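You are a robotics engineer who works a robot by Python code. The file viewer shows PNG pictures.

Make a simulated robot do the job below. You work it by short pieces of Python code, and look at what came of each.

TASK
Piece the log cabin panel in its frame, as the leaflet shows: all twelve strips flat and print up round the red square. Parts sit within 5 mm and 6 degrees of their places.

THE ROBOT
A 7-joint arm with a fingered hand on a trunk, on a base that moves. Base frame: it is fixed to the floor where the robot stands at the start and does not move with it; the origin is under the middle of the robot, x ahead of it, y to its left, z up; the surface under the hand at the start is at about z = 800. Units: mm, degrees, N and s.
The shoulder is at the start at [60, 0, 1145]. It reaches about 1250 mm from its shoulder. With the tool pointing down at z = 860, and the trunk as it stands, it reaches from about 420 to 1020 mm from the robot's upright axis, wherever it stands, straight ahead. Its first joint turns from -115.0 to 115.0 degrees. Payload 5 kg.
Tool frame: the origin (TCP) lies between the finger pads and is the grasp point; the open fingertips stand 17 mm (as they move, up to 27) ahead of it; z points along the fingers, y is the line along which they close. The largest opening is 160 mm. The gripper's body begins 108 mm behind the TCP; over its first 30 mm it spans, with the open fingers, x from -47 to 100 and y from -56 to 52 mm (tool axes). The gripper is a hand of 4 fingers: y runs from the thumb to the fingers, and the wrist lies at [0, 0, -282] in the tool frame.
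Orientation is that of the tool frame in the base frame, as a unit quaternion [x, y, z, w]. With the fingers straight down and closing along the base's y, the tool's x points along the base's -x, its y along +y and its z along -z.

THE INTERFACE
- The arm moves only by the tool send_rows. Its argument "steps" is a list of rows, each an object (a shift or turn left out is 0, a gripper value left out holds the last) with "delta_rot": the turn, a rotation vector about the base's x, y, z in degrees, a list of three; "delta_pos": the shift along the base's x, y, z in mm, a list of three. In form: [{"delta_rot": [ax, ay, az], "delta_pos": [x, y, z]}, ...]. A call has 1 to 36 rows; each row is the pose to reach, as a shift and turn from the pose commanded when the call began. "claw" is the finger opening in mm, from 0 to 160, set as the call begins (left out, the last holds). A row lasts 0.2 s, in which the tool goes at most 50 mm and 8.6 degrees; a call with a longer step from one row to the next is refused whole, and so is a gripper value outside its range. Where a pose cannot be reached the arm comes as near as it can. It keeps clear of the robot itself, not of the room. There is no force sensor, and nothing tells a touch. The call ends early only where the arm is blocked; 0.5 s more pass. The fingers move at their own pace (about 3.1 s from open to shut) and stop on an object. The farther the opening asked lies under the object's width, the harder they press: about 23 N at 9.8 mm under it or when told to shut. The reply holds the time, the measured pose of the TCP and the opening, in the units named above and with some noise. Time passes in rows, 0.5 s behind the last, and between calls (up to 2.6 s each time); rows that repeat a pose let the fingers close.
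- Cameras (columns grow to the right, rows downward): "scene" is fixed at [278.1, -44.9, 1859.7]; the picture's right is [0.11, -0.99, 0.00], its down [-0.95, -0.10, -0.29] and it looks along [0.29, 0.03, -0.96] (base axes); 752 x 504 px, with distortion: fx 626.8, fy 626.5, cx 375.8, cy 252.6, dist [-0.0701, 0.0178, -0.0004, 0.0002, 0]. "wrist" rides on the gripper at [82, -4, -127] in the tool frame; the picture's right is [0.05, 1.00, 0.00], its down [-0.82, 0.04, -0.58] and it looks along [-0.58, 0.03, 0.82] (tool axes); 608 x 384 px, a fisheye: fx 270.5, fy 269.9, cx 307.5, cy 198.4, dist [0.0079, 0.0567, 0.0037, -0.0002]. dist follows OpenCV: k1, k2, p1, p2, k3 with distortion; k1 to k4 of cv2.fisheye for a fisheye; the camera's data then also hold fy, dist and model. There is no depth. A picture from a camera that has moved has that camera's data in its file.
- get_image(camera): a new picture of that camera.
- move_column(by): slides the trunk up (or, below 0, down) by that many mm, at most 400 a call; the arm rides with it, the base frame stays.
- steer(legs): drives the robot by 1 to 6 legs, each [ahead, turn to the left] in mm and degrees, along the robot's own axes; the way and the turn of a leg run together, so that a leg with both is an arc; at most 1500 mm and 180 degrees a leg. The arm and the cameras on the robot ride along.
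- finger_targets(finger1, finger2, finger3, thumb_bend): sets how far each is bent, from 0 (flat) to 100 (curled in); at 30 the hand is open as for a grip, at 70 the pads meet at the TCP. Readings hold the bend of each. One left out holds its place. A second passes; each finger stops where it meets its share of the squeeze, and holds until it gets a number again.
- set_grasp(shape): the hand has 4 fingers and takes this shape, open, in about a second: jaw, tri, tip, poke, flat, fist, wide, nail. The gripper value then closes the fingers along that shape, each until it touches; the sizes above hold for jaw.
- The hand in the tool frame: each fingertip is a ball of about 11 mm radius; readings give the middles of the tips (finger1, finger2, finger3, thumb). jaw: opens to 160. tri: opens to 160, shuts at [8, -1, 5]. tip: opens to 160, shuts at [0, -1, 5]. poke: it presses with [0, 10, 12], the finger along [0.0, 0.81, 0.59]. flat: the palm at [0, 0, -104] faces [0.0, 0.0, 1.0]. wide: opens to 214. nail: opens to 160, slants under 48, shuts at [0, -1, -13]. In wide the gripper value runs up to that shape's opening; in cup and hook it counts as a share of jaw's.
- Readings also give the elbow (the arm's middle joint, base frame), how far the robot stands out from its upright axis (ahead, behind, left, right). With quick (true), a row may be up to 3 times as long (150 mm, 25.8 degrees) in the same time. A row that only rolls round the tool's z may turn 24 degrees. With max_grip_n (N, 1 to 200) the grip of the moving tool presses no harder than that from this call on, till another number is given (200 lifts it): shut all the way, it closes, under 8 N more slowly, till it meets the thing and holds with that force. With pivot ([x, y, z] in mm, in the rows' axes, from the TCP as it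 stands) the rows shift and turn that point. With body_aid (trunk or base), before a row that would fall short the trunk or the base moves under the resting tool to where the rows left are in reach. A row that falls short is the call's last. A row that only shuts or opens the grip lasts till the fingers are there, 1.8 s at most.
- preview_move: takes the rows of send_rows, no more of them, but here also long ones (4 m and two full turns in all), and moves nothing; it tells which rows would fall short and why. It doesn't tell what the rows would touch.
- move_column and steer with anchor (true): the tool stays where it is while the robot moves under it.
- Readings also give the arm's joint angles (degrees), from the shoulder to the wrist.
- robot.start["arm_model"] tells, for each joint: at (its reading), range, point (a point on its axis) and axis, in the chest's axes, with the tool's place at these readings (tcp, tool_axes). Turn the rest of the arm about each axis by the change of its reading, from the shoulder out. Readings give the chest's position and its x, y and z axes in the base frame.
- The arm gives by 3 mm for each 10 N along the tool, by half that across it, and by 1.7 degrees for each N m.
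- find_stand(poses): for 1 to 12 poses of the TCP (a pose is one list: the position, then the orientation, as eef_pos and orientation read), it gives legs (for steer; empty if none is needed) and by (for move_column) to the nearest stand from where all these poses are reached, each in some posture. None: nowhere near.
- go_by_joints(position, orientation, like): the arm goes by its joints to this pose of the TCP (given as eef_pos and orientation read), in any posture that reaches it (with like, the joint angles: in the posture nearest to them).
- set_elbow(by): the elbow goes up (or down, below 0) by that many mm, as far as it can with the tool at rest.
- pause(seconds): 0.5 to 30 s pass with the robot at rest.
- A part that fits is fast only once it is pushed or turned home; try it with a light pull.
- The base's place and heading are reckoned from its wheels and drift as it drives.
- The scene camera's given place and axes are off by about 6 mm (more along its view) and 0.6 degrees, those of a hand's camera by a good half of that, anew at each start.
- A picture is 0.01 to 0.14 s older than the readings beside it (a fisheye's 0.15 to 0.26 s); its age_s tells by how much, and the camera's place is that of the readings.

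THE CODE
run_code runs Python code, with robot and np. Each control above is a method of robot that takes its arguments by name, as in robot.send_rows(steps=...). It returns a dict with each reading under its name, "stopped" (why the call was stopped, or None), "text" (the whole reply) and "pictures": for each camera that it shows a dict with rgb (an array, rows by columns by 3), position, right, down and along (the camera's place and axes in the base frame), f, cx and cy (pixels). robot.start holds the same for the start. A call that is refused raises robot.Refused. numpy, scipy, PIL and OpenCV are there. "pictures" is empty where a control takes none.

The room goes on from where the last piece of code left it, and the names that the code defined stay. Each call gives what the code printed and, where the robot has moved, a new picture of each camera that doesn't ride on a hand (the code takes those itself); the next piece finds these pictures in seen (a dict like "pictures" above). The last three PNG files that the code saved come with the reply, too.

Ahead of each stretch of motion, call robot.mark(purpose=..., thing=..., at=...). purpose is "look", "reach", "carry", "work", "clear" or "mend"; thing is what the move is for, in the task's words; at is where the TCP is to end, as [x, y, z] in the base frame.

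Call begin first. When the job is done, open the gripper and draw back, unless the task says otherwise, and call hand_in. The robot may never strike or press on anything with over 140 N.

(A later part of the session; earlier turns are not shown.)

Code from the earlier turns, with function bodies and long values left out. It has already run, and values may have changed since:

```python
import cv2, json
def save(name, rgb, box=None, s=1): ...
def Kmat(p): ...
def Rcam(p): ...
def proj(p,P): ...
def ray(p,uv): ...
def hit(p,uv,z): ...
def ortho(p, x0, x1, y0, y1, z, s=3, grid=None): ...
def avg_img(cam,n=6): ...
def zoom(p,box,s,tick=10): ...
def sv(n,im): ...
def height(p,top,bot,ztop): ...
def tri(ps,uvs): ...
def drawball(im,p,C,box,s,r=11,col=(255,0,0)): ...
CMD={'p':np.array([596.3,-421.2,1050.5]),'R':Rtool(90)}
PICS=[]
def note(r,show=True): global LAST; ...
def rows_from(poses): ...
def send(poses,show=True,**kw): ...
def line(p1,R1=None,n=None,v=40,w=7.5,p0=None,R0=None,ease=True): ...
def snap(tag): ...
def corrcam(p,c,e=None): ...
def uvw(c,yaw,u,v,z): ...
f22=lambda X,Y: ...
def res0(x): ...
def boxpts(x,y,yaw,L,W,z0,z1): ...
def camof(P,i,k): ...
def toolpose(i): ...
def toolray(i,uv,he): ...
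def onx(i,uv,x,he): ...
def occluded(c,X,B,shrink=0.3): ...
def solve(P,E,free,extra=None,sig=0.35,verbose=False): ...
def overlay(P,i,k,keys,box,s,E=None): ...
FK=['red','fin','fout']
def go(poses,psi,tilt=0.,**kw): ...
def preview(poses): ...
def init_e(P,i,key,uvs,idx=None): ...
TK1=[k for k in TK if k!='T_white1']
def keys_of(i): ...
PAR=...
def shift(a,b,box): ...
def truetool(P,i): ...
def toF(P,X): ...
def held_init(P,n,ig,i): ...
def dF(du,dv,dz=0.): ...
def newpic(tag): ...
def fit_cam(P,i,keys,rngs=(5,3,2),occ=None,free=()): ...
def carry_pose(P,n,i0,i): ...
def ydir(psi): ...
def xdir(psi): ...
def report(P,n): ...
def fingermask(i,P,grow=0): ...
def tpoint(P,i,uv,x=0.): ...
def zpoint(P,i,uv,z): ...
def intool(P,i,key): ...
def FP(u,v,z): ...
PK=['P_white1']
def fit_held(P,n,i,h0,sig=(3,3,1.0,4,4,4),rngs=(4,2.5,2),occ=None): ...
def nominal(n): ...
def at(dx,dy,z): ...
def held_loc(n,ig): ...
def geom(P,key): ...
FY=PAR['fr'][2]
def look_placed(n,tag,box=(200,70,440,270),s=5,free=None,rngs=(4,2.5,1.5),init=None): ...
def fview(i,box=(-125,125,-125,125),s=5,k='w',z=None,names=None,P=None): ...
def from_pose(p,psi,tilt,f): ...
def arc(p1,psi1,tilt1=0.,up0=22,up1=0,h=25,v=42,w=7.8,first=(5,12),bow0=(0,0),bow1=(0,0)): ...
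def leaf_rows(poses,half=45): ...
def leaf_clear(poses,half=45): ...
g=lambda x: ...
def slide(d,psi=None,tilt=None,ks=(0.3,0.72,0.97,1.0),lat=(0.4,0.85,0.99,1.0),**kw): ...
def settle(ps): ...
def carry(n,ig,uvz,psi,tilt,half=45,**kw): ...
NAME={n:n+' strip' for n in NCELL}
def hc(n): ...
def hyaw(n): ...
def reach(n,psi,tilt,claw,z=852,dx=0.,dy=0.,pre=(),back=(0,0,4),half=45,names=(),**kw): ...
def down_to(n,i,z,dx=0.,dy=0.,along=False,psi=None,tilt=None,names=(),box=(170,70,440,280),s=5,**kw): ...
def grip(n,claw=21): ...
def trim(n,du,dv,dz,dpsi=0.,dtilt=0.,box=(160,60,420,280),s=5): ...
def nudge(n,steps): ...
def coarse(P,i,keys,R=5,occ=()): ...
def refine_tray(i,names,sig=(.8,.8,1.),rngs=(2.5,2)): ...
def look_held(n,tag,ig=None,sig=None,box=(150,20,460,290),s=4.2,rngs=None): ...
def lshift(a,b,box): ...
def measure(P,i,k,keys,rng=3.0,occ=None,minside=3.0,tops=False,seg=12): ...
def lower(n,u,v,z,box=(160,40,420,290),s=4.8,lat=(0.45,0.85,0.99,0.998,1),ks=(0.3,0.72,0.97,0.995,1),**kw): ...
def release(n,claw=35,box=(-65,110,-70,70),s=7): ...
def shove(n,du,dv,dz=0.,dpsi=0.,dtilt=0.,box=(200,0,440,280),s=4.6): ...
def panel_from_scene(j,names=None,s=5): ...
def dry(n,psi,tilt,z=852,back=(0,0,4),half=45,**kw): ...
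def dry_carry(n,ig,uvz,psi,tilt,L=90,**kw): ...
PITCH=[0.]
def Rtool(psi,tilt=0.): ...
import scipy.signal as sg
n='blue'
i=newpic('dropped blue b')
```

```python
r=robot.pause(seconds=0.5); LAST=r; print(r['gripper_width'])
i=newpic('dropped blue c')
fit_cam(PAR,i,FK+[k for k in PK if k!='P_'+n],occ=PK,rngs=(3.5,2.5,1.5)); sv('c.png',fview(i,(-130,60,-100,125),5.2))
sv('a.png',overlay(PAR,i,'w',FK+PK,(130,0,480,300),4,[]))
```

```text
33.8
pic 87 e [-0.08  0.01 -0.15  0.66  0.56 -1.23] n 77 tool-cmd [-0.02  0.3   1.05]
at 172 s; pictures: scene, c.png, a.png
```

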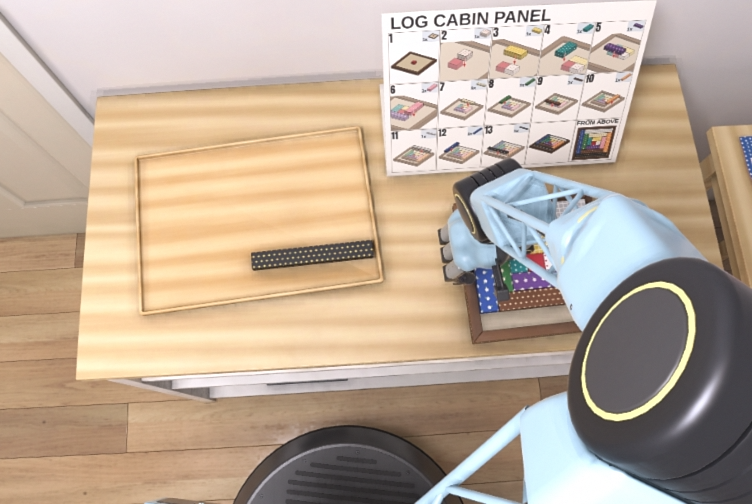

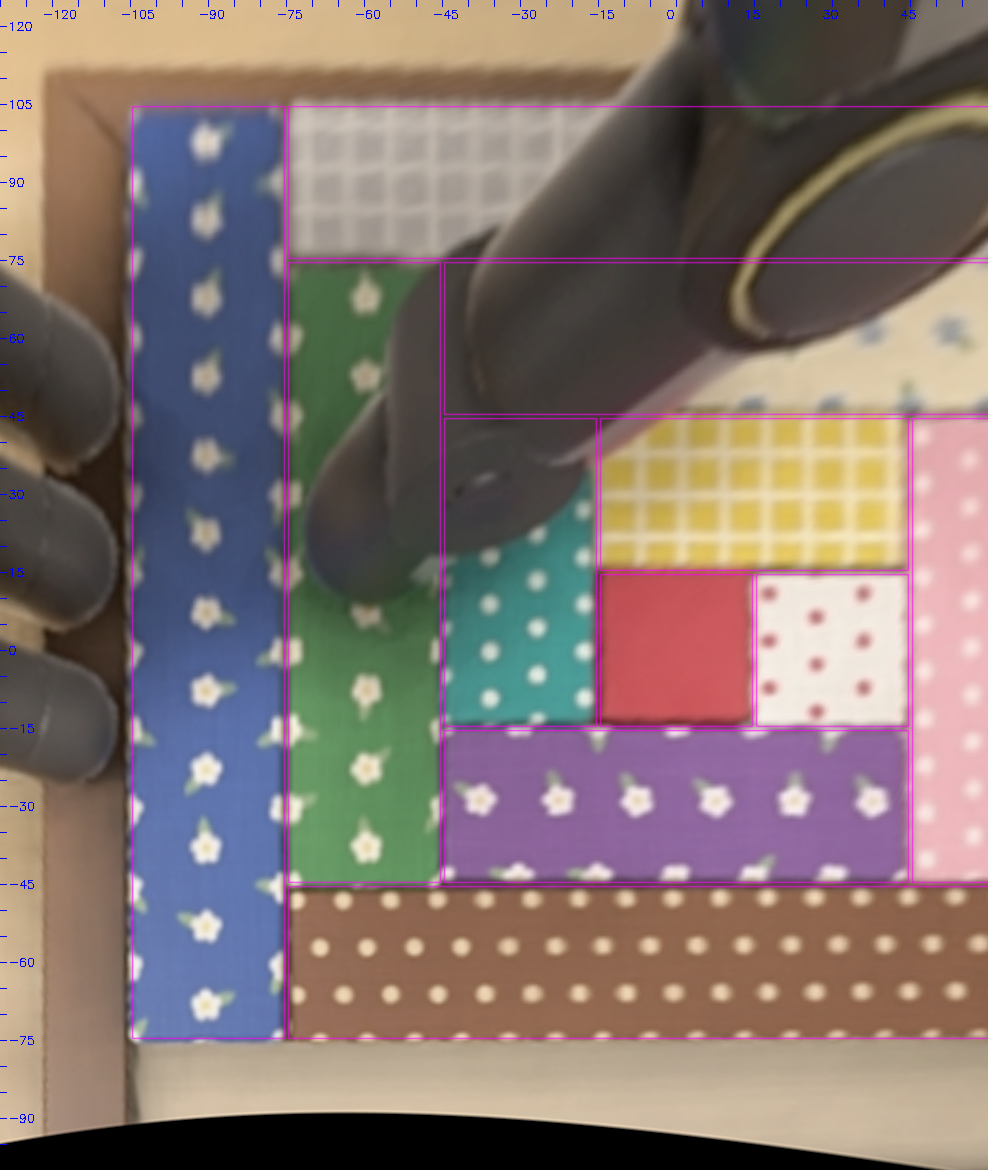

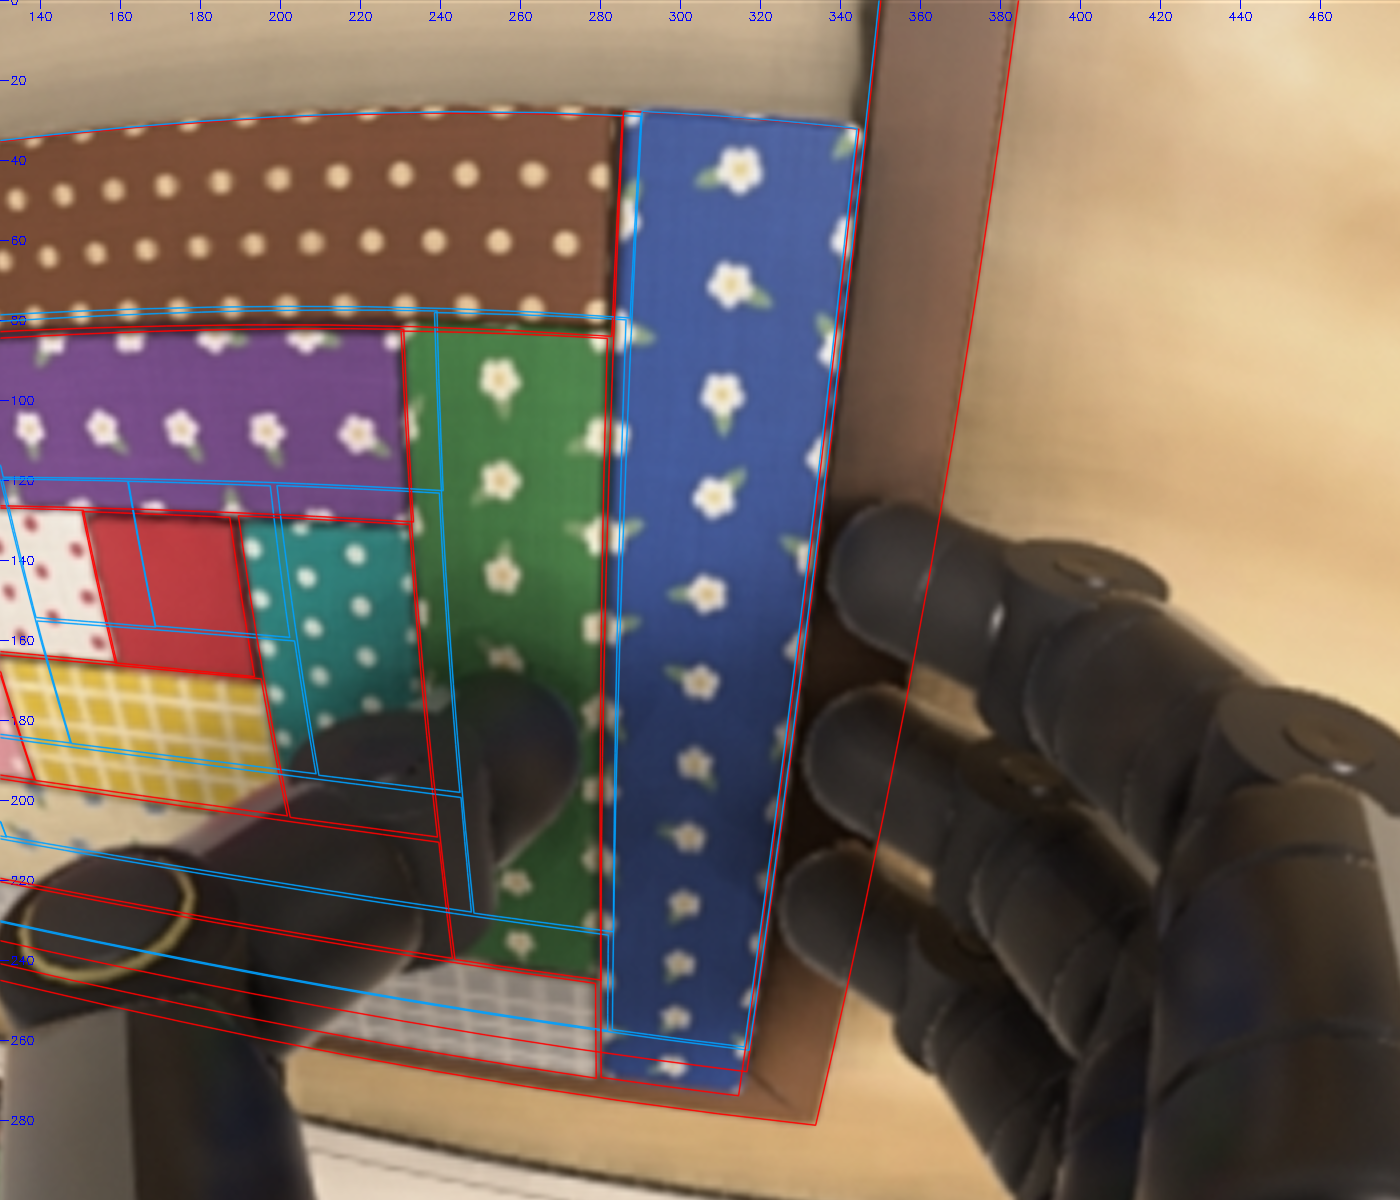

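```python
PAR['P_blue']=np.r_[FP(-90.6,14.7,0)[:2],PAR['P_blue'][2]]
print('frd',PAR['frd'],'dim',PAR['dim'],'ztray',PAR['ztray'])
print([k for k in LAST.keys()])
for k,d in enumerate(PICS):
    if 'e%d'%k not in PAR or d['tag'].split()[0] not in('low','in','dropped','pushed','grip'): continue
    r=d['r']
    try:
        t,R=truetool(PAR,k)
        tk=[q for q in r if 'tip' in q][0]; tips=np.array(list(r[tk].values()) if isinstance(r[tk],dict) else r[tk],float)
        W=t+tips@R.T if np.abs(tips).max()<200 else tips+(t-toolpose(k)[0])
        if d['tag'].startswith('grip'):
            print(k,d['tag'].ljust(16),'above tray',(W[:,2]-PAR['ztray'][0]).round(1),'dz',round(t[2]-d['cmd'][0][2],1),'tilt',round(np.degrees(np.arcsin(-R[2,1])),1))
        else:
            F=toF(PAR,W); print(k,d['tag'].ljust(16),'f2',F[1,:2].round(),'th',F[3,:2].round(),'z',F[:,2].round(1),'dz',round(t[2]-d['cmd'][0][2],1),'tilt',round(np.degrees(np.arcsin(-R[2,1])),1))
    except Exception as e: print(k,'err',e)
```

```text
frd [825.69 105.81 123.16 819.52] dim [30.07 29.27 13.88] ztray [806.35]
['stopped', 'text', 't', 'eef_pos', 'orientation', 'gripper_width', 'shape', 'bend', 'fingertips', 'joint angles', 'elbow', 'trunk travel left (down, up)', 'robot x, y, heading', 'stands out', 'chest position', 'chest axes', 'pictures']
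5 grip white1      above tray [28.8 12.8 27.5 13.9] dz 0.8 tilt 0.1
7 low white1       f2 [33. 24.] th [ 32. -25.] z [15.9 14.8 15.3 17.8] dz 1.9 tilt -0.1
12 grip yellow      above tray [21.4 11.6 22.1 13.5] dz -0.2 tilt -0.2
14 low yellow       f2 [-20.  28.] th [56. 28.] z [14.2 14.6 14.2 16.9] dz 1.0 tilt 0.2
19 grip teal        above tray [ 9.2 10.1 10.9 12.5] dz -0.4 tilt 0.3
21 low teal         f2 [-12.  15.] th [-59.  16.] z [27.3 27.1 27.2 16. ] dz 3.3 tilt -15.8
23 dropped teal     f2 [-6. 15.] th [-63.  16.] z [28.2 28.2 29.4 15.3] dz 1.2 tilt -15.9
24 pushed teal      f2 [-1. 19.] th [-58.  20.] z [29.4 29.4 30.5 16. ] dz 1.4 tilt -15.9
27 grip purple      above tray [15.4 15.2 15.1 14.2] dz 0.1 tilt -4.8
29 low purple       f2 [  2. -10.] th [  1. -57.] z [27.2 27.1 27.  15.3] dz 0.6 tilt -17.7
30 dropped purple   f2 [ 1. -8.] th [  0. -63.] z [28.8 28.3 28.5 13.7] dz 0.5 tilt -17.7
31 pushed purple    f2 [-6. -0.] th [ -7. -57.] z [29.9 29.6 29.7 14. ] dz 1.4 tilt -17.5
34 grip pink        above tray [10.9 10.9 10.4 14. ] dz -1.3 tilt 0.9
36 low pink         f2 [86. -1.] th [38. -0.] z [15.  15.3 15.  28.9] dz 2.0 tilt 13.4
37 dropped pink     f2 [89. -1.] th [33.  0.] z [11.5 12.9 13.2 28. ] dz 0.8 tilt 13.4
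38 pushed pink      f2 [85. -1.] th [28. -1.] z [11.9 12.9 13.2 28.5] dz 0.7 tilt 13.5
41 grip cream       above tray [12.7 13.1 13.1 15.1] dz 0.9 tilt 0.2
43 low cream        f2 [14. 86.] th [12. 40.] z [15.8 16.2 15.9 30.5] dz 3.1 tilt 13.8
44 dropped cream    f2 [15. 90.] th [14. 36.] z [12.7 12.6 12.9 29.3] dz 0.6 tilt 13.5
45 pushed cream     f2 [14. 87.] th [14. 31.] z [13.6 12.8 13.8 30.3] dz 0.7 tilt 13.6
46 pushed cream     f2 [12. 85.] th [13. 29.] z [14.1 13.3 14.3 30.6] dz 0.8 tilt 13.3
49 grip green       above tray [12.4 12.7 12.2 13.9] dz -1.0 tilt -1.2
51 low green        f2 [-86.  16.] th [-39.  16.] z [17.4 17.6 17.3 31.5] dz 3.3 tilt 13.8
53 dropped green    f2 [-91.  16.] th [-37.  15.] z [15.4 15.8 16.5 31.5] dz 1.6 tilt 13.5
54 pushed green     f2 [-85.  17.] th [-29.  17.] z [14.6 15.1 15.9 31.1] dz 1.0 tilt 13.6
57 grip brown       above tray [14.7 14.6 13.5 13.3] dz -0.2 tilt -3.7
59 low brown        f2 [ -4. -43.] th [ -4. -90.] z [28.1 28.3 27.2 14.9] dz 1.7 tilt -18.0
60 dropped brown    f2 [ -5. -38.] th [ -5. -91.] z [27.9 28.3 28.6 13.3] dz 0.8 tilt -18.0
61 pushed brown     f2 [ -3. -32.] th [ -3. -86.] z [28.  28.7 28.  13.5] dz 0.6 tilt -17.9
64 grip orange      above tray [16.4 15.8 15.5 14.3] dz 0.1 tilt -4.0
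66 low orange       f2 [74. 23.] th [121.  23.] z [28.8 28.7 28.7 20.9] dz 1.9 tilt -11.9
67 in orange        f2 [70. 23.] th [118.  23.] z [28.8 28.7 28.7 21.1] dz 1.9 tilt -11.6
68 in orange        f2 [67. 23.] th [115.  24.] z [28.6 28.5 28.5 20.7] dz 1.2 tilt -11.9
69 dropped orange   f2 [64. 22.] th [120.  24.] z [29.7 28.8 29.6 19.2] dz 1.0 tilt -12.0
72 grip white6      above tray [14.1 13.8 13.7 14.7] dz -0.2 tilt -1.0
74 low white6       f2 [ 19. 117.] th [19. 69.] z [20.1 19.9 19.8 27.9] dz 0.5 tilt 7.5
75 in white6        f2 [ 18. 115.] th [18. 67.] z [20.1 19.9 19.9 28.6] dz 0.5 tilt 7.2
76 dropped white6   f2 [ 17. 120.] th [18. 62.] z [18.6 18.5 17.5 28.7] dz -0.2 tilt 7.1
79 grip blue        above tray [11.5 12.1 11.1 13.7] dz -0.3 tilt 0.1
81 low blue         f2 [-118.   16.] th [-69.  17.] z [20.4 20.2 19.2 27.8] dz 1.6 tilt 7.1
82 in blue          f2 [-117.   16.] th [-69.  18.] z [19.3 19.6 19.2 27.8] dz 2.4 tilt 7.4
83 in blue          f2 [-117.   15.] th [-68.  17.] z [18.5 19.7 19.3 27.9] dz 3.6 tilt 7.5
84 in blue          f2 [-115.   15.] th [-67.  16.] z [19.8 20.9 20.5 28.1] dz 2.9 tilt 6.3
85 dropped blue     f2 [-116.   14.] th [-65.  15.] z [19.9 19.  19.3 28.8] dz 1.4 tilt 6.3
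86 dropped blue b   f2 [-116.   14.] th [-65.  15.] z [19.9 19.1 19.4 28.7] dz 1.4 tilt 6.2
87 dropped blue c   f2 [-118.   14.] th [-62.  15.] z [19.  18.2 19.9 28. ] dz 1.1 tilt 6.1
at 172 s; pictures: none, as the robot has not moved
```

```python
p_=CMD['p'].copy(); R_=CMD['R']
PITCH[0]=0.
print(xdir(12))
i=reach('black',12.0,-2.5,None,dx=9,back=(0,0,5))
sv('b.png',fview(i,(-125,125,-125,125),4.4,k='s'))
sv('c.png',overlay(PAR,i,'w',TK1,(130,0,480,300),4,[]))
```

```text
[-0.21  0.98  0.  ]
leaf 114 rows 16
t 175.3 stop None pos [570.7, 106.9, 852.3] err [0.5 0.5 0.3] rerr [-0.26  0.03 -0.15] w 34.2
  tips [[29.3, 29.3, 6.2], [0.3, 28.2, 6.6], [-30.2, 28.1, 7.3], [0.5, -30.3, 3.4]] bend [61.0, 61.0, 61.0, 61.0] 
  j [1.4, 32.9, 15.6, 126.6, -24.8, 20.9, 22.9] elbow [366.6, 3.3, 1543.1] base [3.3, 0.8, 0.0] chest [-0.5, -0.0, 1145.3]
coarse [ 4.47 -0.1  -0.1   0.  ]
pic 88 e [ 0.04 -0.03 -0.02 -0.15 -0.27 -0.42] n 38 tool-cmd [0.23 0.98 0.57]
pic 88 e [ 0.02 -0.01  0.   -0.03 -0.05 -0.41] n 37 tool-cmd [0.38 1.24 0.56]
T_black [572.61  97.76 102.02] [572.77  98.05 101.98] in tool [  95.1   -15.65 -114.59  -15.82 -114.62   13.42   95.08   13.6 ]
at 175 s; pictures: scene, b.png, c.png
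```

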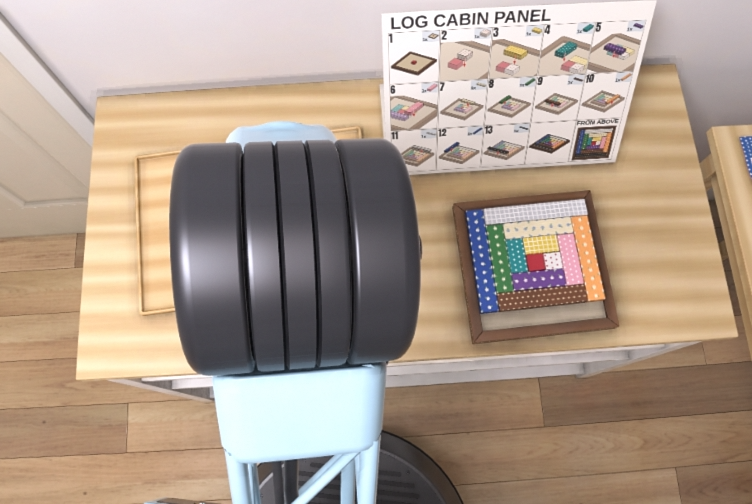

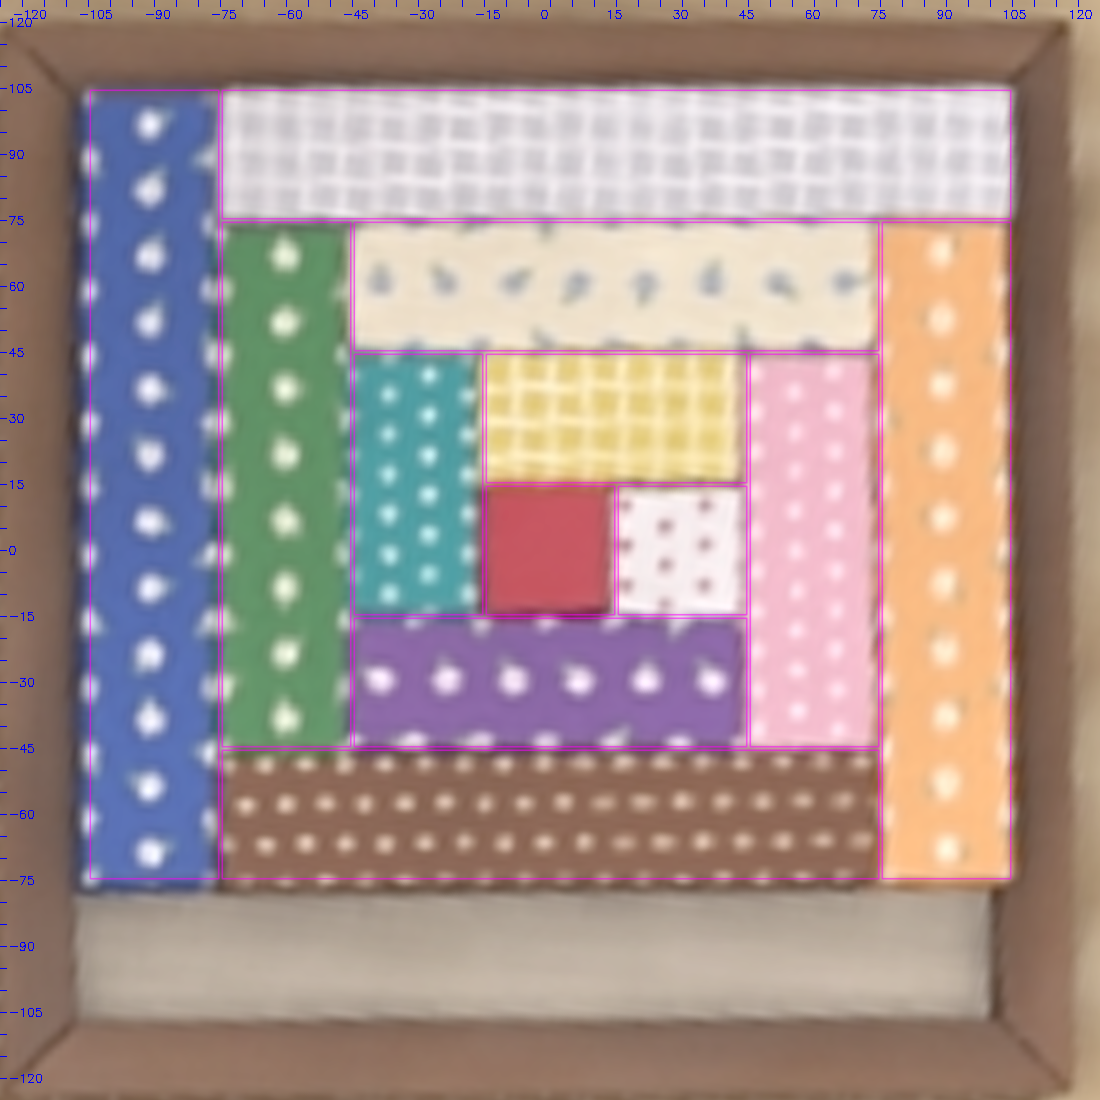

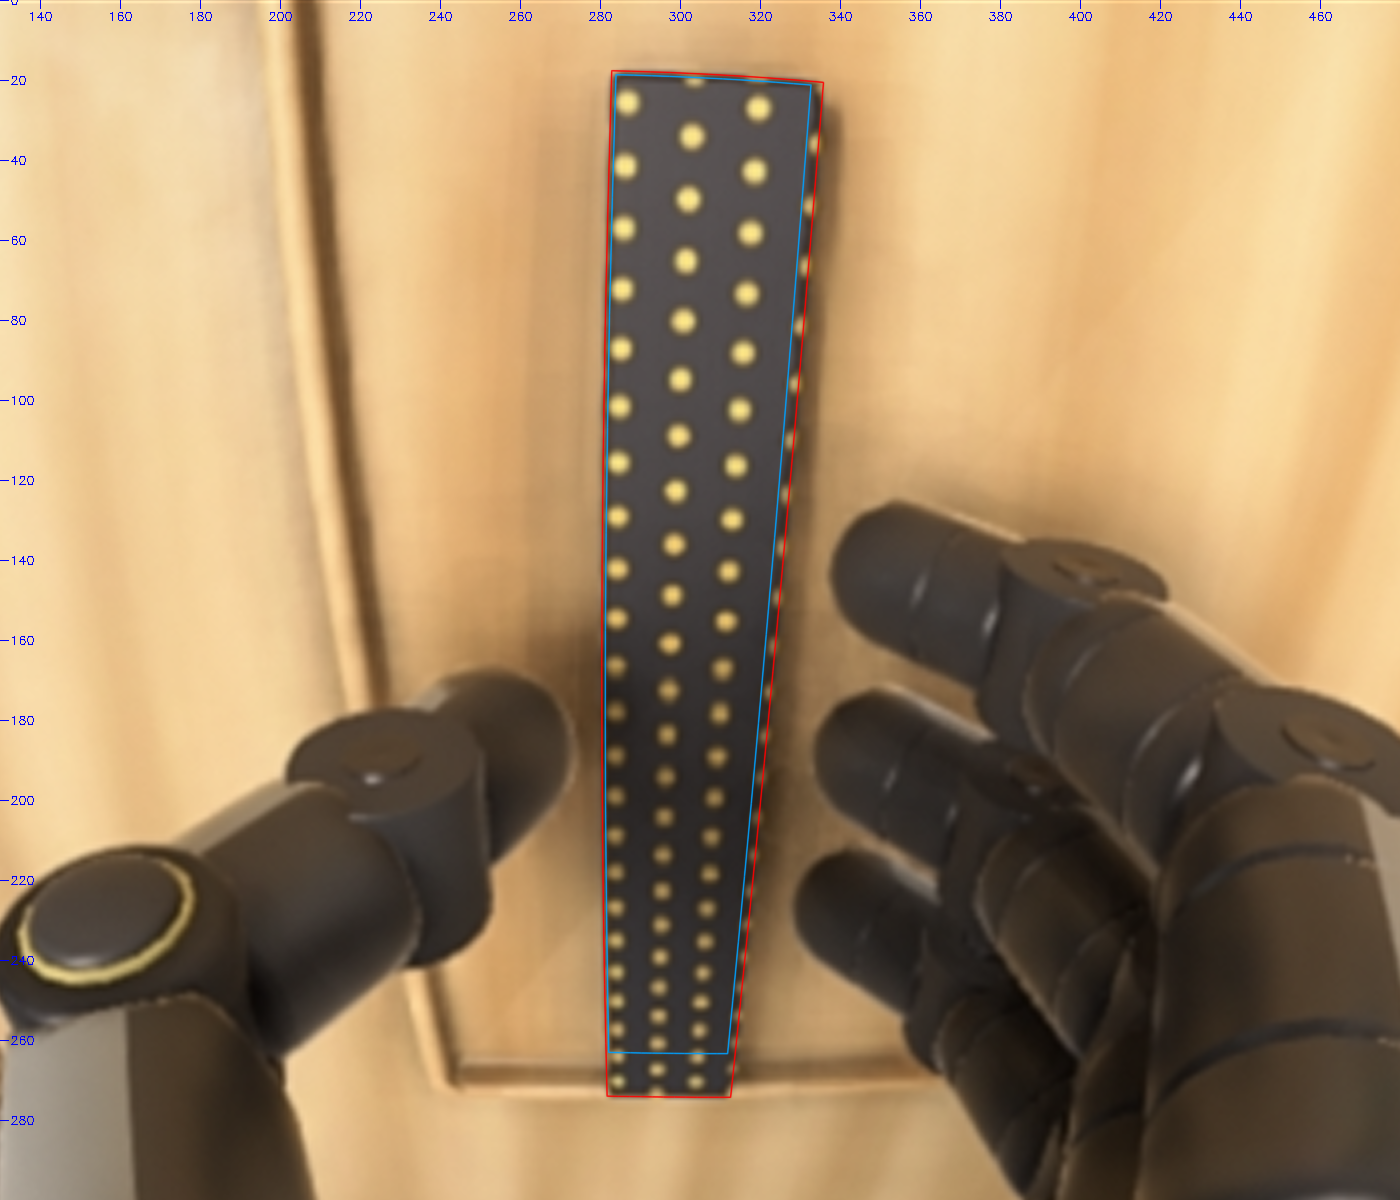

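```python
j=down_to('black',i,824.9,dx=9,box=(170,0,440,300),s=4)
```

```text
t 176.5 stop None pos [570.2, 105.8, 825.9] err [0.4 0.1 1. ] rerr [-0.26  0.03 -0.05] w 34.2
  tips [[29.3, 29.3, 6.2], [0.3, 28.2, 6.6], [-30.2, 28.1, 7.3], [0.5, -30.3, 3.4]] bend [61.0, 61.0, 61.0, 61.0] 
  j [-0.7, 35.7, 13.1, 126.5, -26.2, 17.8, 24.1] elbow [385.2, 13.6, 1526.9] base [3.3, 0.8, 0.0] chest [-0.6, -0.0, 1145.3]
coarse [ 4.37  0.6   0.6  -2.  ]
pic 89 e [-0.07  0.06  0.08  0.52  0.28 -0.67] n 37 tool-cmd [-0.39  1.07  1.11]
pic 89 e [-0.01 -0.01 -0.    0.04  0.03 -0.84] n 35 tool-cmd [-0.91  0.73  0.98]
T_black [572.77  98.05 101.98] [572.28  97.7  102.07] in tool [  95.61  -13.47 -114.09  -13.28 -114.06   15.97   95.64   15.78]
true [568.91 106.43 825.88] top z in tool [4.82 5.49 6.67 6.  ]
at 177 s; pictures: scene, c.png
```

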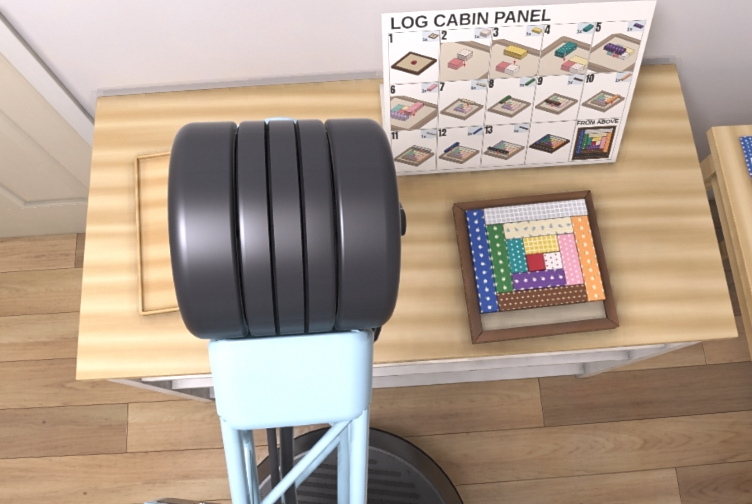

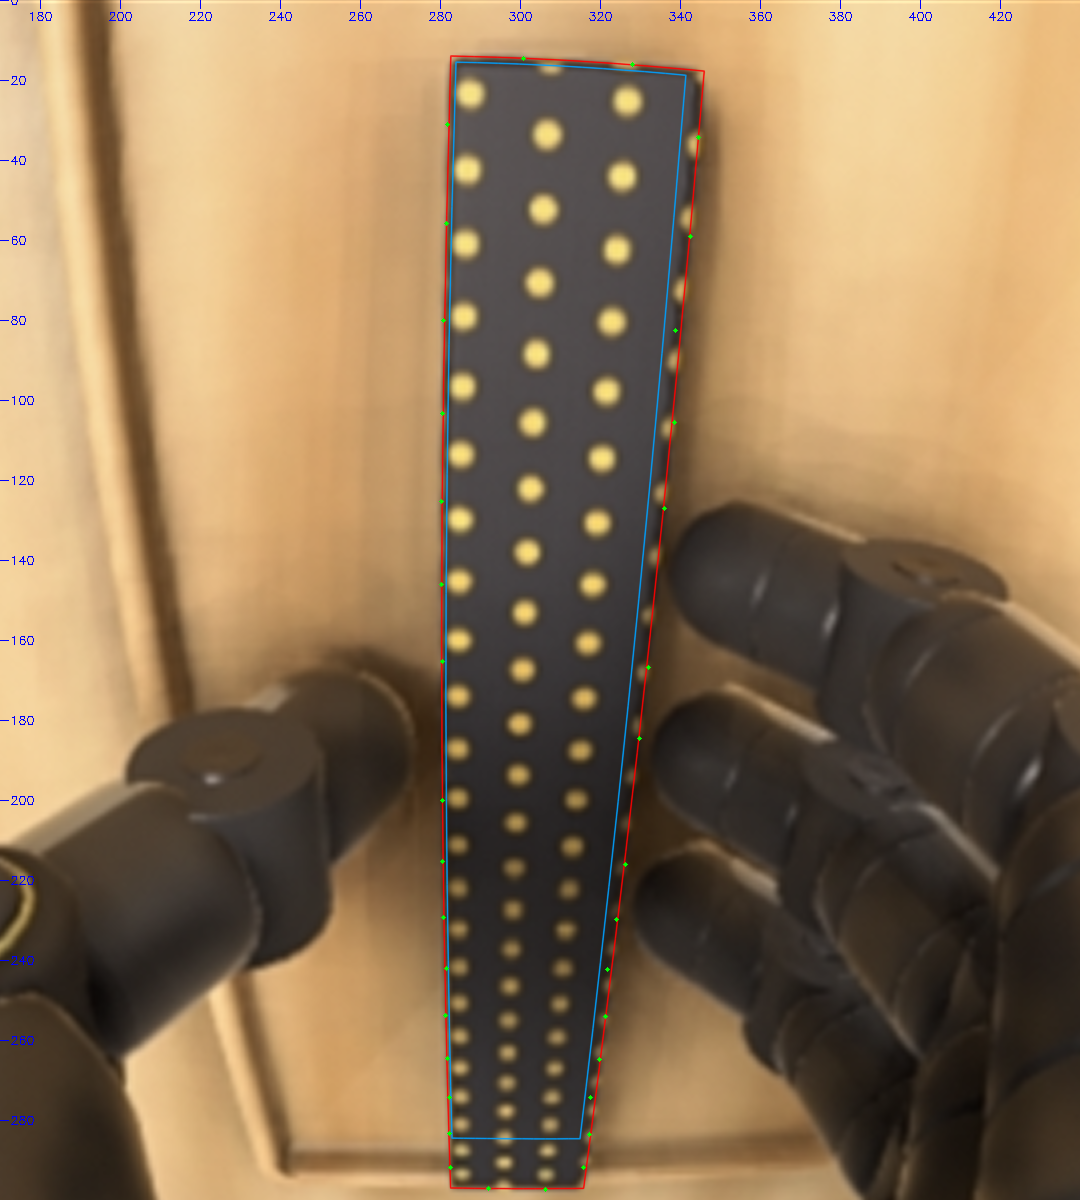

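```python
ig=grip('black')
print(truetool(PAR,ig)[0]); sv('c.png',overlay(PAR,ig,'w',['T_black'],(170,0,440,310),3.8,[]))
ps=dry_carry('black',ig,(0,-93.5,29),FY,-9.5,L=115,h=14)
```

```text
t 177.6 stop None pos [570.0, 105.8, 825.6] err [0.2 0.1 0.7] rerr [-0.26  0.03 -0.05] w 26.8
  tips [[30.1, 23.1, 6.4], [-0.4, 23.0, 5.8], [-30.1, 23.7, 6.4], [-0.8, -26.3, 5.0]] bend [64.0, 64.0, 64.0, 63.0] 
  j [-0.7, 35.7, 13.0, 126.5, -26.2, 17.8, 24.1] elbow [385.2, 13.6, 1526.9] base [3.3, 0.8, 0.0] chest [-0.5, -0.0, 1145.3]
pic 90 e [-0.15 -0.02 -0.02  0.19  0.02 -1.37] n 31 tool-cmd [-0.94  1.1  -0.02]
gripped, in tool [  95.44  -15.63    3.93 -114.25  -15.25    4.17 -114.2    14.      5.36   95.5    13.62    5.12]
[568.88 106.8  824.88]
{'h': 14} 16 136 129 [811, 818, 828, 837, 844, 848, 850, 851, 852, 852, 852, 850, 847, 843, 839, 839]
at 178 s; pictures: scene, c.png
```

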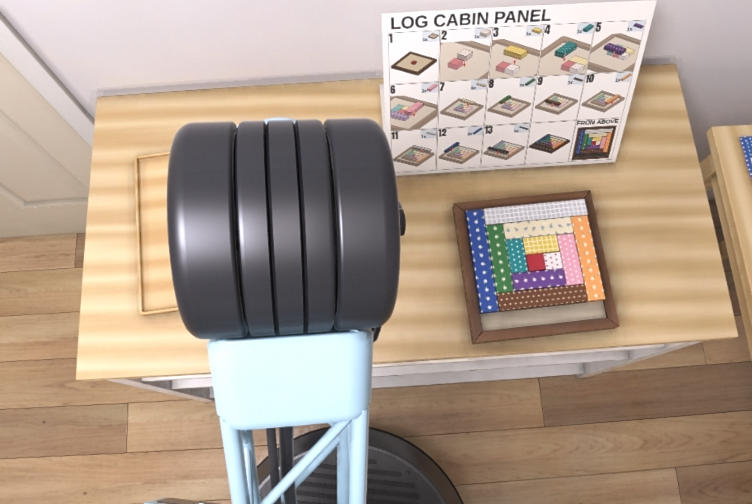

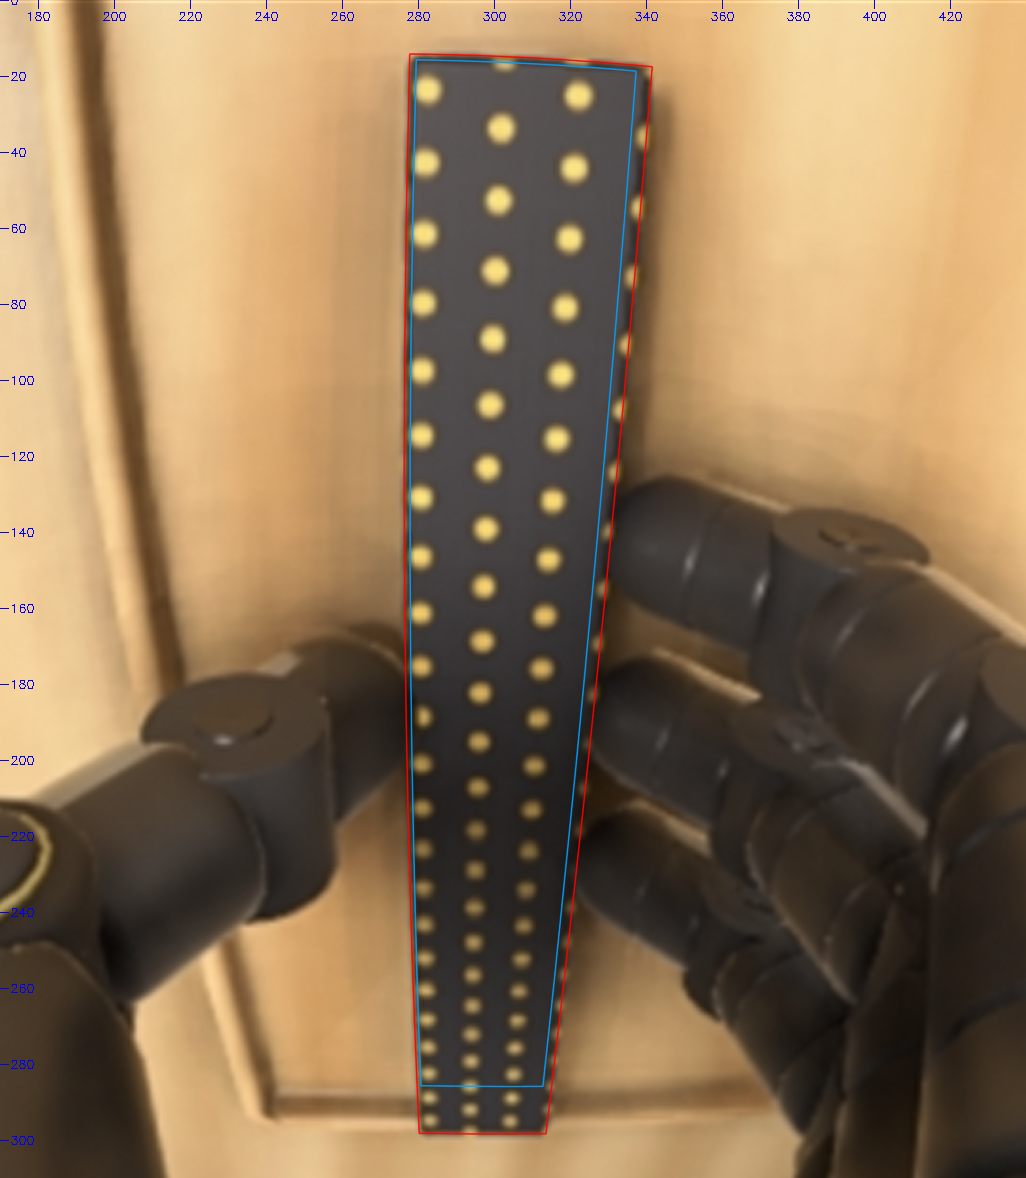

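```python
carry('black',ig,(0,-92.8,29.5),FY,-9.5,h=18)
i=look_held('black','hover place black',ig,sig=(1,1,.6,1.5,2,.8),box=(170,0,500,315),s=3.8)
```

```text
loc [-9.37 -1.1  11.58] dyaw 0.11 leaf 136 rows 16
t 181.3 stop None pos [501.1, -291.7, 859.7] err [ 0.9 -0.1  0.1] rerr [-0.23 -0.06  0.07] w 26.7
  tips [[30.1, 23.1, 6.4], [-0.3, 22.0, 6.2], [-30.1, 23.7, 6.4], [-0.8, -26.3, 5.0]] bend [64.0, 64.0, 64.0, 63.0] 
  j [60.8, 33.6, 27.5, 128.7, -28.6, 16.3, -22.7] elbow [229.4, -259.1, 1539.2] base [3.3, 0.8, 0.0] chest [-0.5, -0.1, 1145.1]
coarse [ 5.33 -1.4  -0.7   0.  ]
pic 91 e [-0.03  0.01  0.07 -1.4  -1.    0.21] n 68 tool-cmd [-2.17  0.51  1.02]
held black frame uvz [ -0.92 -94.72  29.79] yaw rel 0.04 pitch/roll [ 0.02 -6.95] sd [0.12 0.12 0.36 0.07 0.23 0.76] in tool [-9.37 -0.95 11.34] 27
bottom corners uvz [-105.75 -108.48   21.09  103.94 -108.34   21.18  103.92  -79.29   24.72 -105.77  -79.42   24.63] tcp [[-10.31 -95.63  41.11]]
at 181 s; pictures: scene, a.png
```

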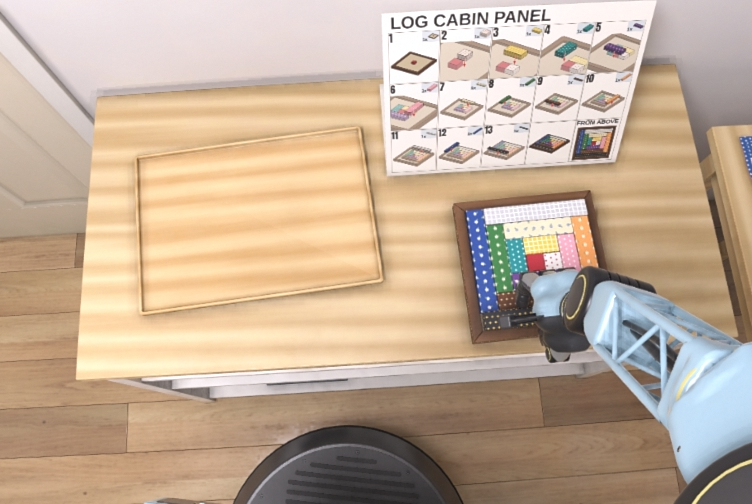

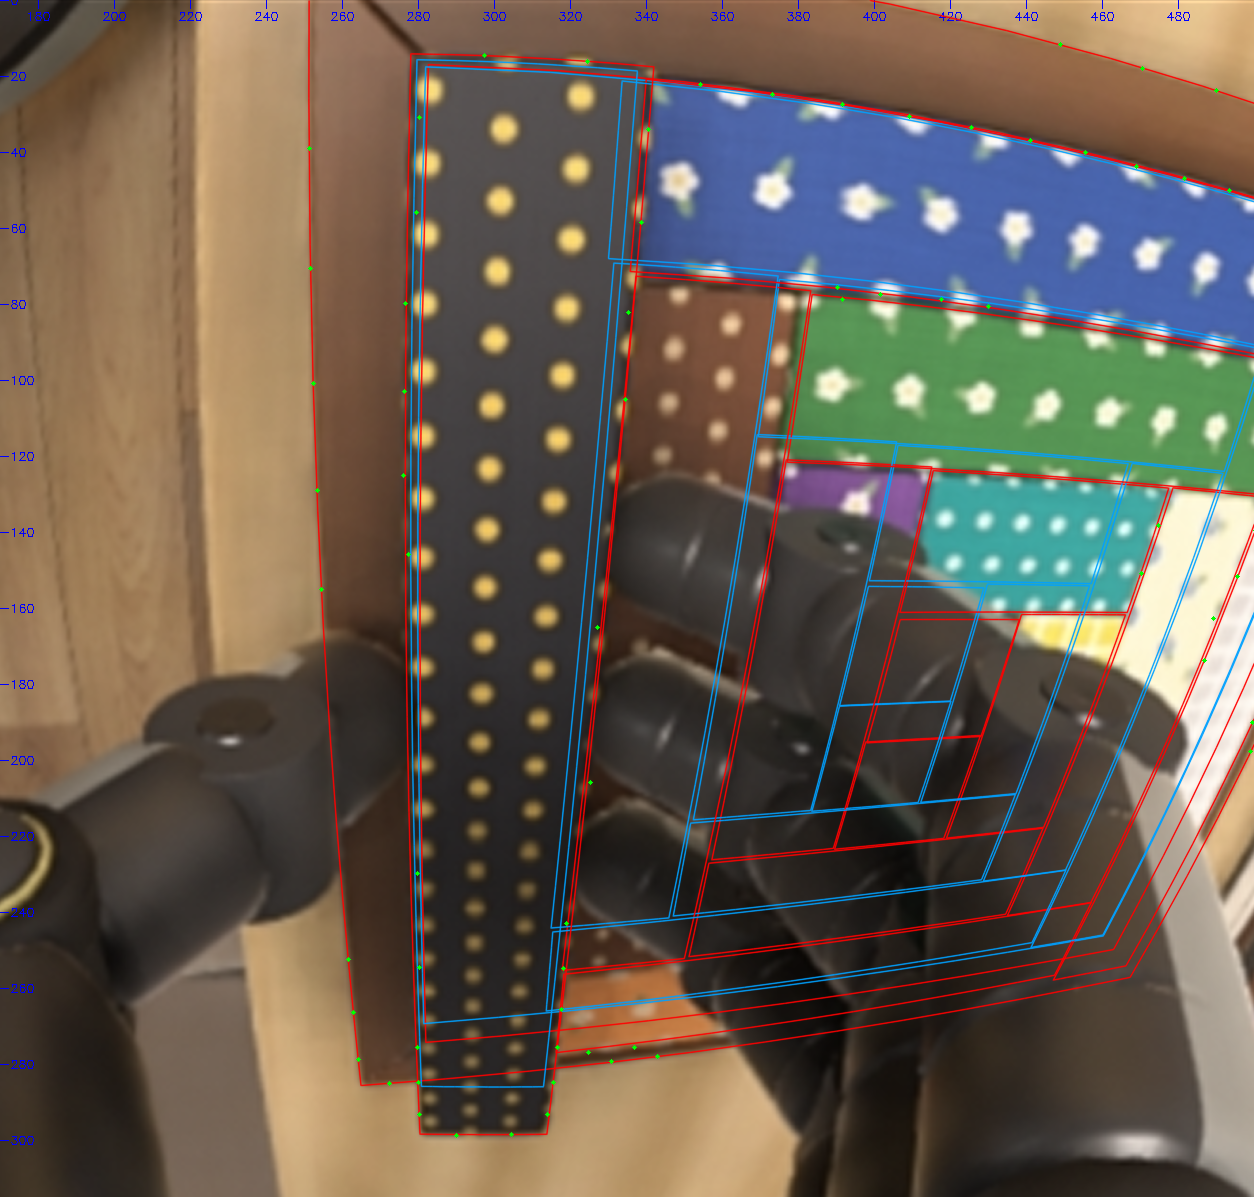

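```python
i=lower('black',0,-92.5,17.8,box=(170,0,500,315),s=3.8,tilt=-9.0)
```

```text
t 182.4 stop None pos [501.8, -291.5, 849.7] err [0.1 0.8 2.1] rerr [-0.28  0.01  0.18] w 26.7
  tips [[30.1, 23.1, 6.4], [-0.3, 22.0, 6.2], [-30.1, 23.7, 6.4], [-0.8, -26.3, 5.0]] bend [64.0, 64.0, 64.0, 63.0] 
  j [59.1, 34.8, 25.8, 128.1, -29.3, 15.7, -22.0] elbow [239.4, -264.8, 1533.6] base [3.3, 0.8, 0.0] chest [-0.6, -0.1, 1145.1]
coarse [ 5.21  0.    0.   -2.  ]
pic 92 e [-0.11 -0.02  0.08 -0.59 -0.46 -0.65] n 71 tool-cmd [-1.5   0.91  1.6 ]
held black frame uvz [ -0.61 -93.04  18.63] yaw rel -0.04 pitch/roll [ 0.01 -6.41] sd [0.11 0.11 0.3  0.06 0.2  0.67] in tool [-8.93 -1.19 11.04] 25
bottom corners uvz [-105.47 -106.73   10.09  104.23 -106.89   10.12  104.25  -77.8    13.39 -105.45  -77.64   13.36] tcp [[ -9.56 -93.57  29.71]]
at 182 s; pictures: scene, a.png
```

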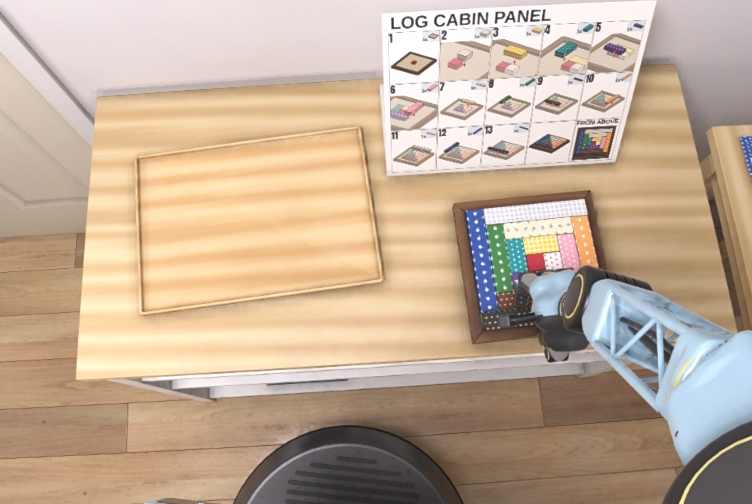

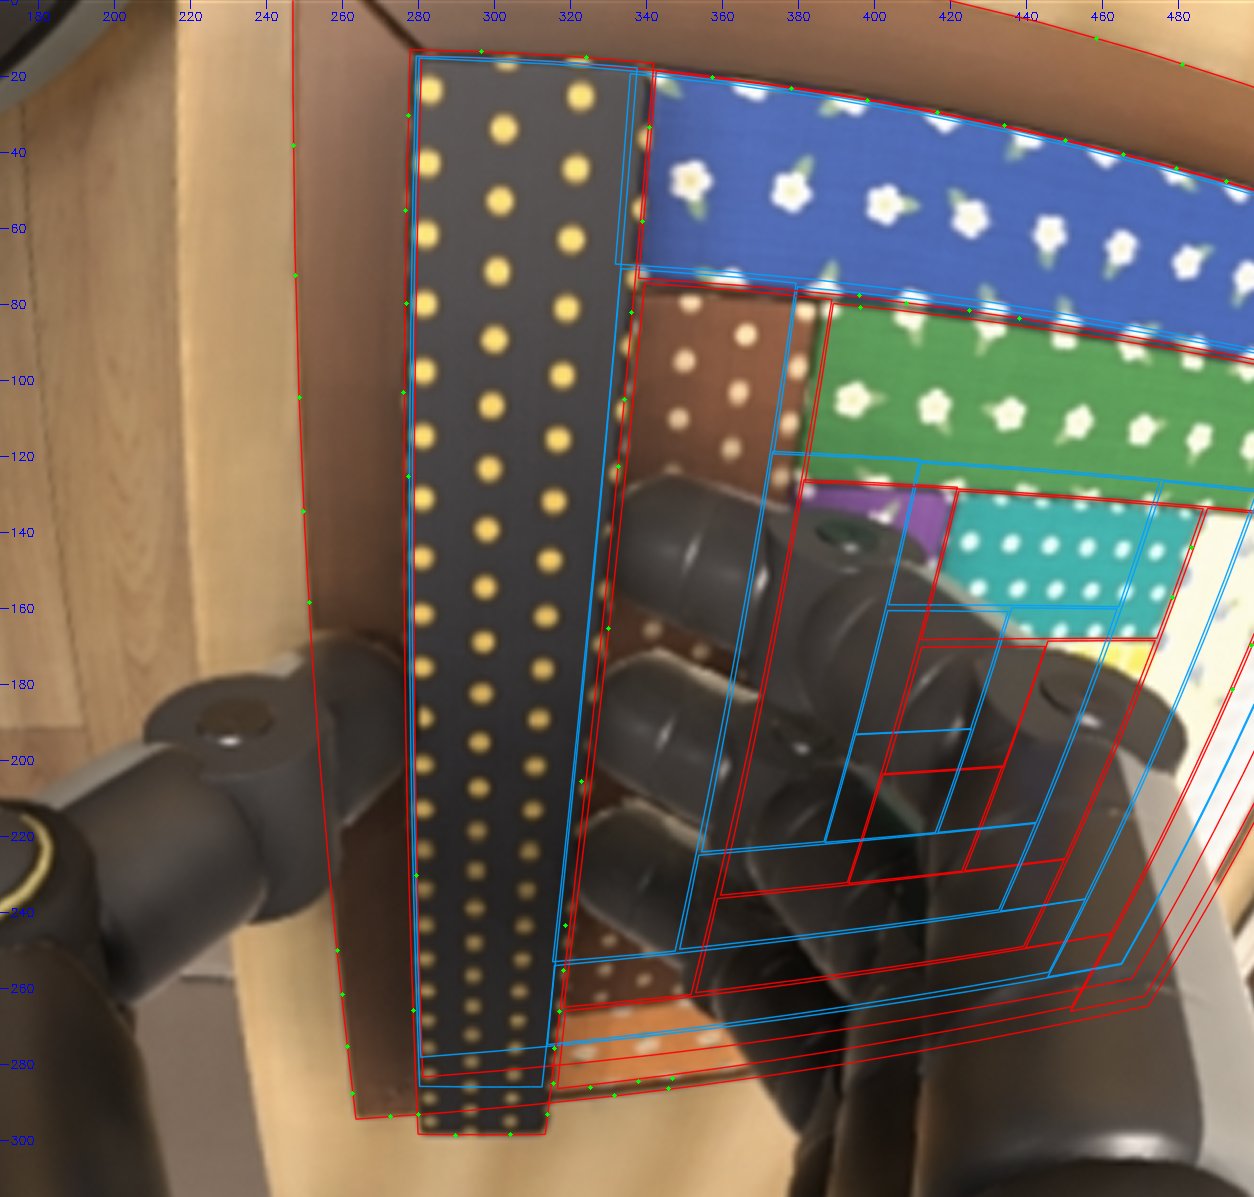

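```python
i=shove('black',0.3,2.3,-0.4,0.04,box=(170,0,500,315),s=3.8)
sv('b.png',fview(i,(-118,-50,-125,-50),12,names=[],z=6.2))
```

```text
t 183.3 stop None pos [502.7, -292.4, 849.4] err [-1.4 -0.2  2.2] rerr [-0.19 -0.07  0.15] w 26.7
  tips [[29.7, 22.3, 6.2], [-0.3, 22.0, 6.2], [-29.4, 22.0, 6.4], [-0.8, -26.3, 5.0]] bend [64.0, 64.0, 64.0, 63.0] 
  j [59.0, 34.9, 25.8, 127.9, -29.3, 15.7, -22.0] elbow [242.5, -266.4, 1531.2] base [3.3, 0.8, 0.0] chest [-0.7, -0.1, 1145.1]
coarse [ 5.29 -0.7   0.7   0.  ]
pic 93 e [-0.13  0.07 -0.02 -0.79  0.29  0.06] n 71 tool-cmd [-1.9   0.74  1.8 ]
held black frame uvz [ -0.59 -91.77  18.84] yaw rel -0.19 pitch/roll [-0.13 -6.63] sd [0.11 0.11 0.35 0.09 0.24 0.67] in tool [-8.56 -1.74 10.55] 27
bottom corners uvz [-105.5  -105.17   10.5   104.19 -105.85   10.01  104.3   -76.77   13.39 -105.4   -76.09   13.88] tcp [[ -9.17 -91.7   29.52]]
at 183 s; pictures: scene, a.png, b.png
```

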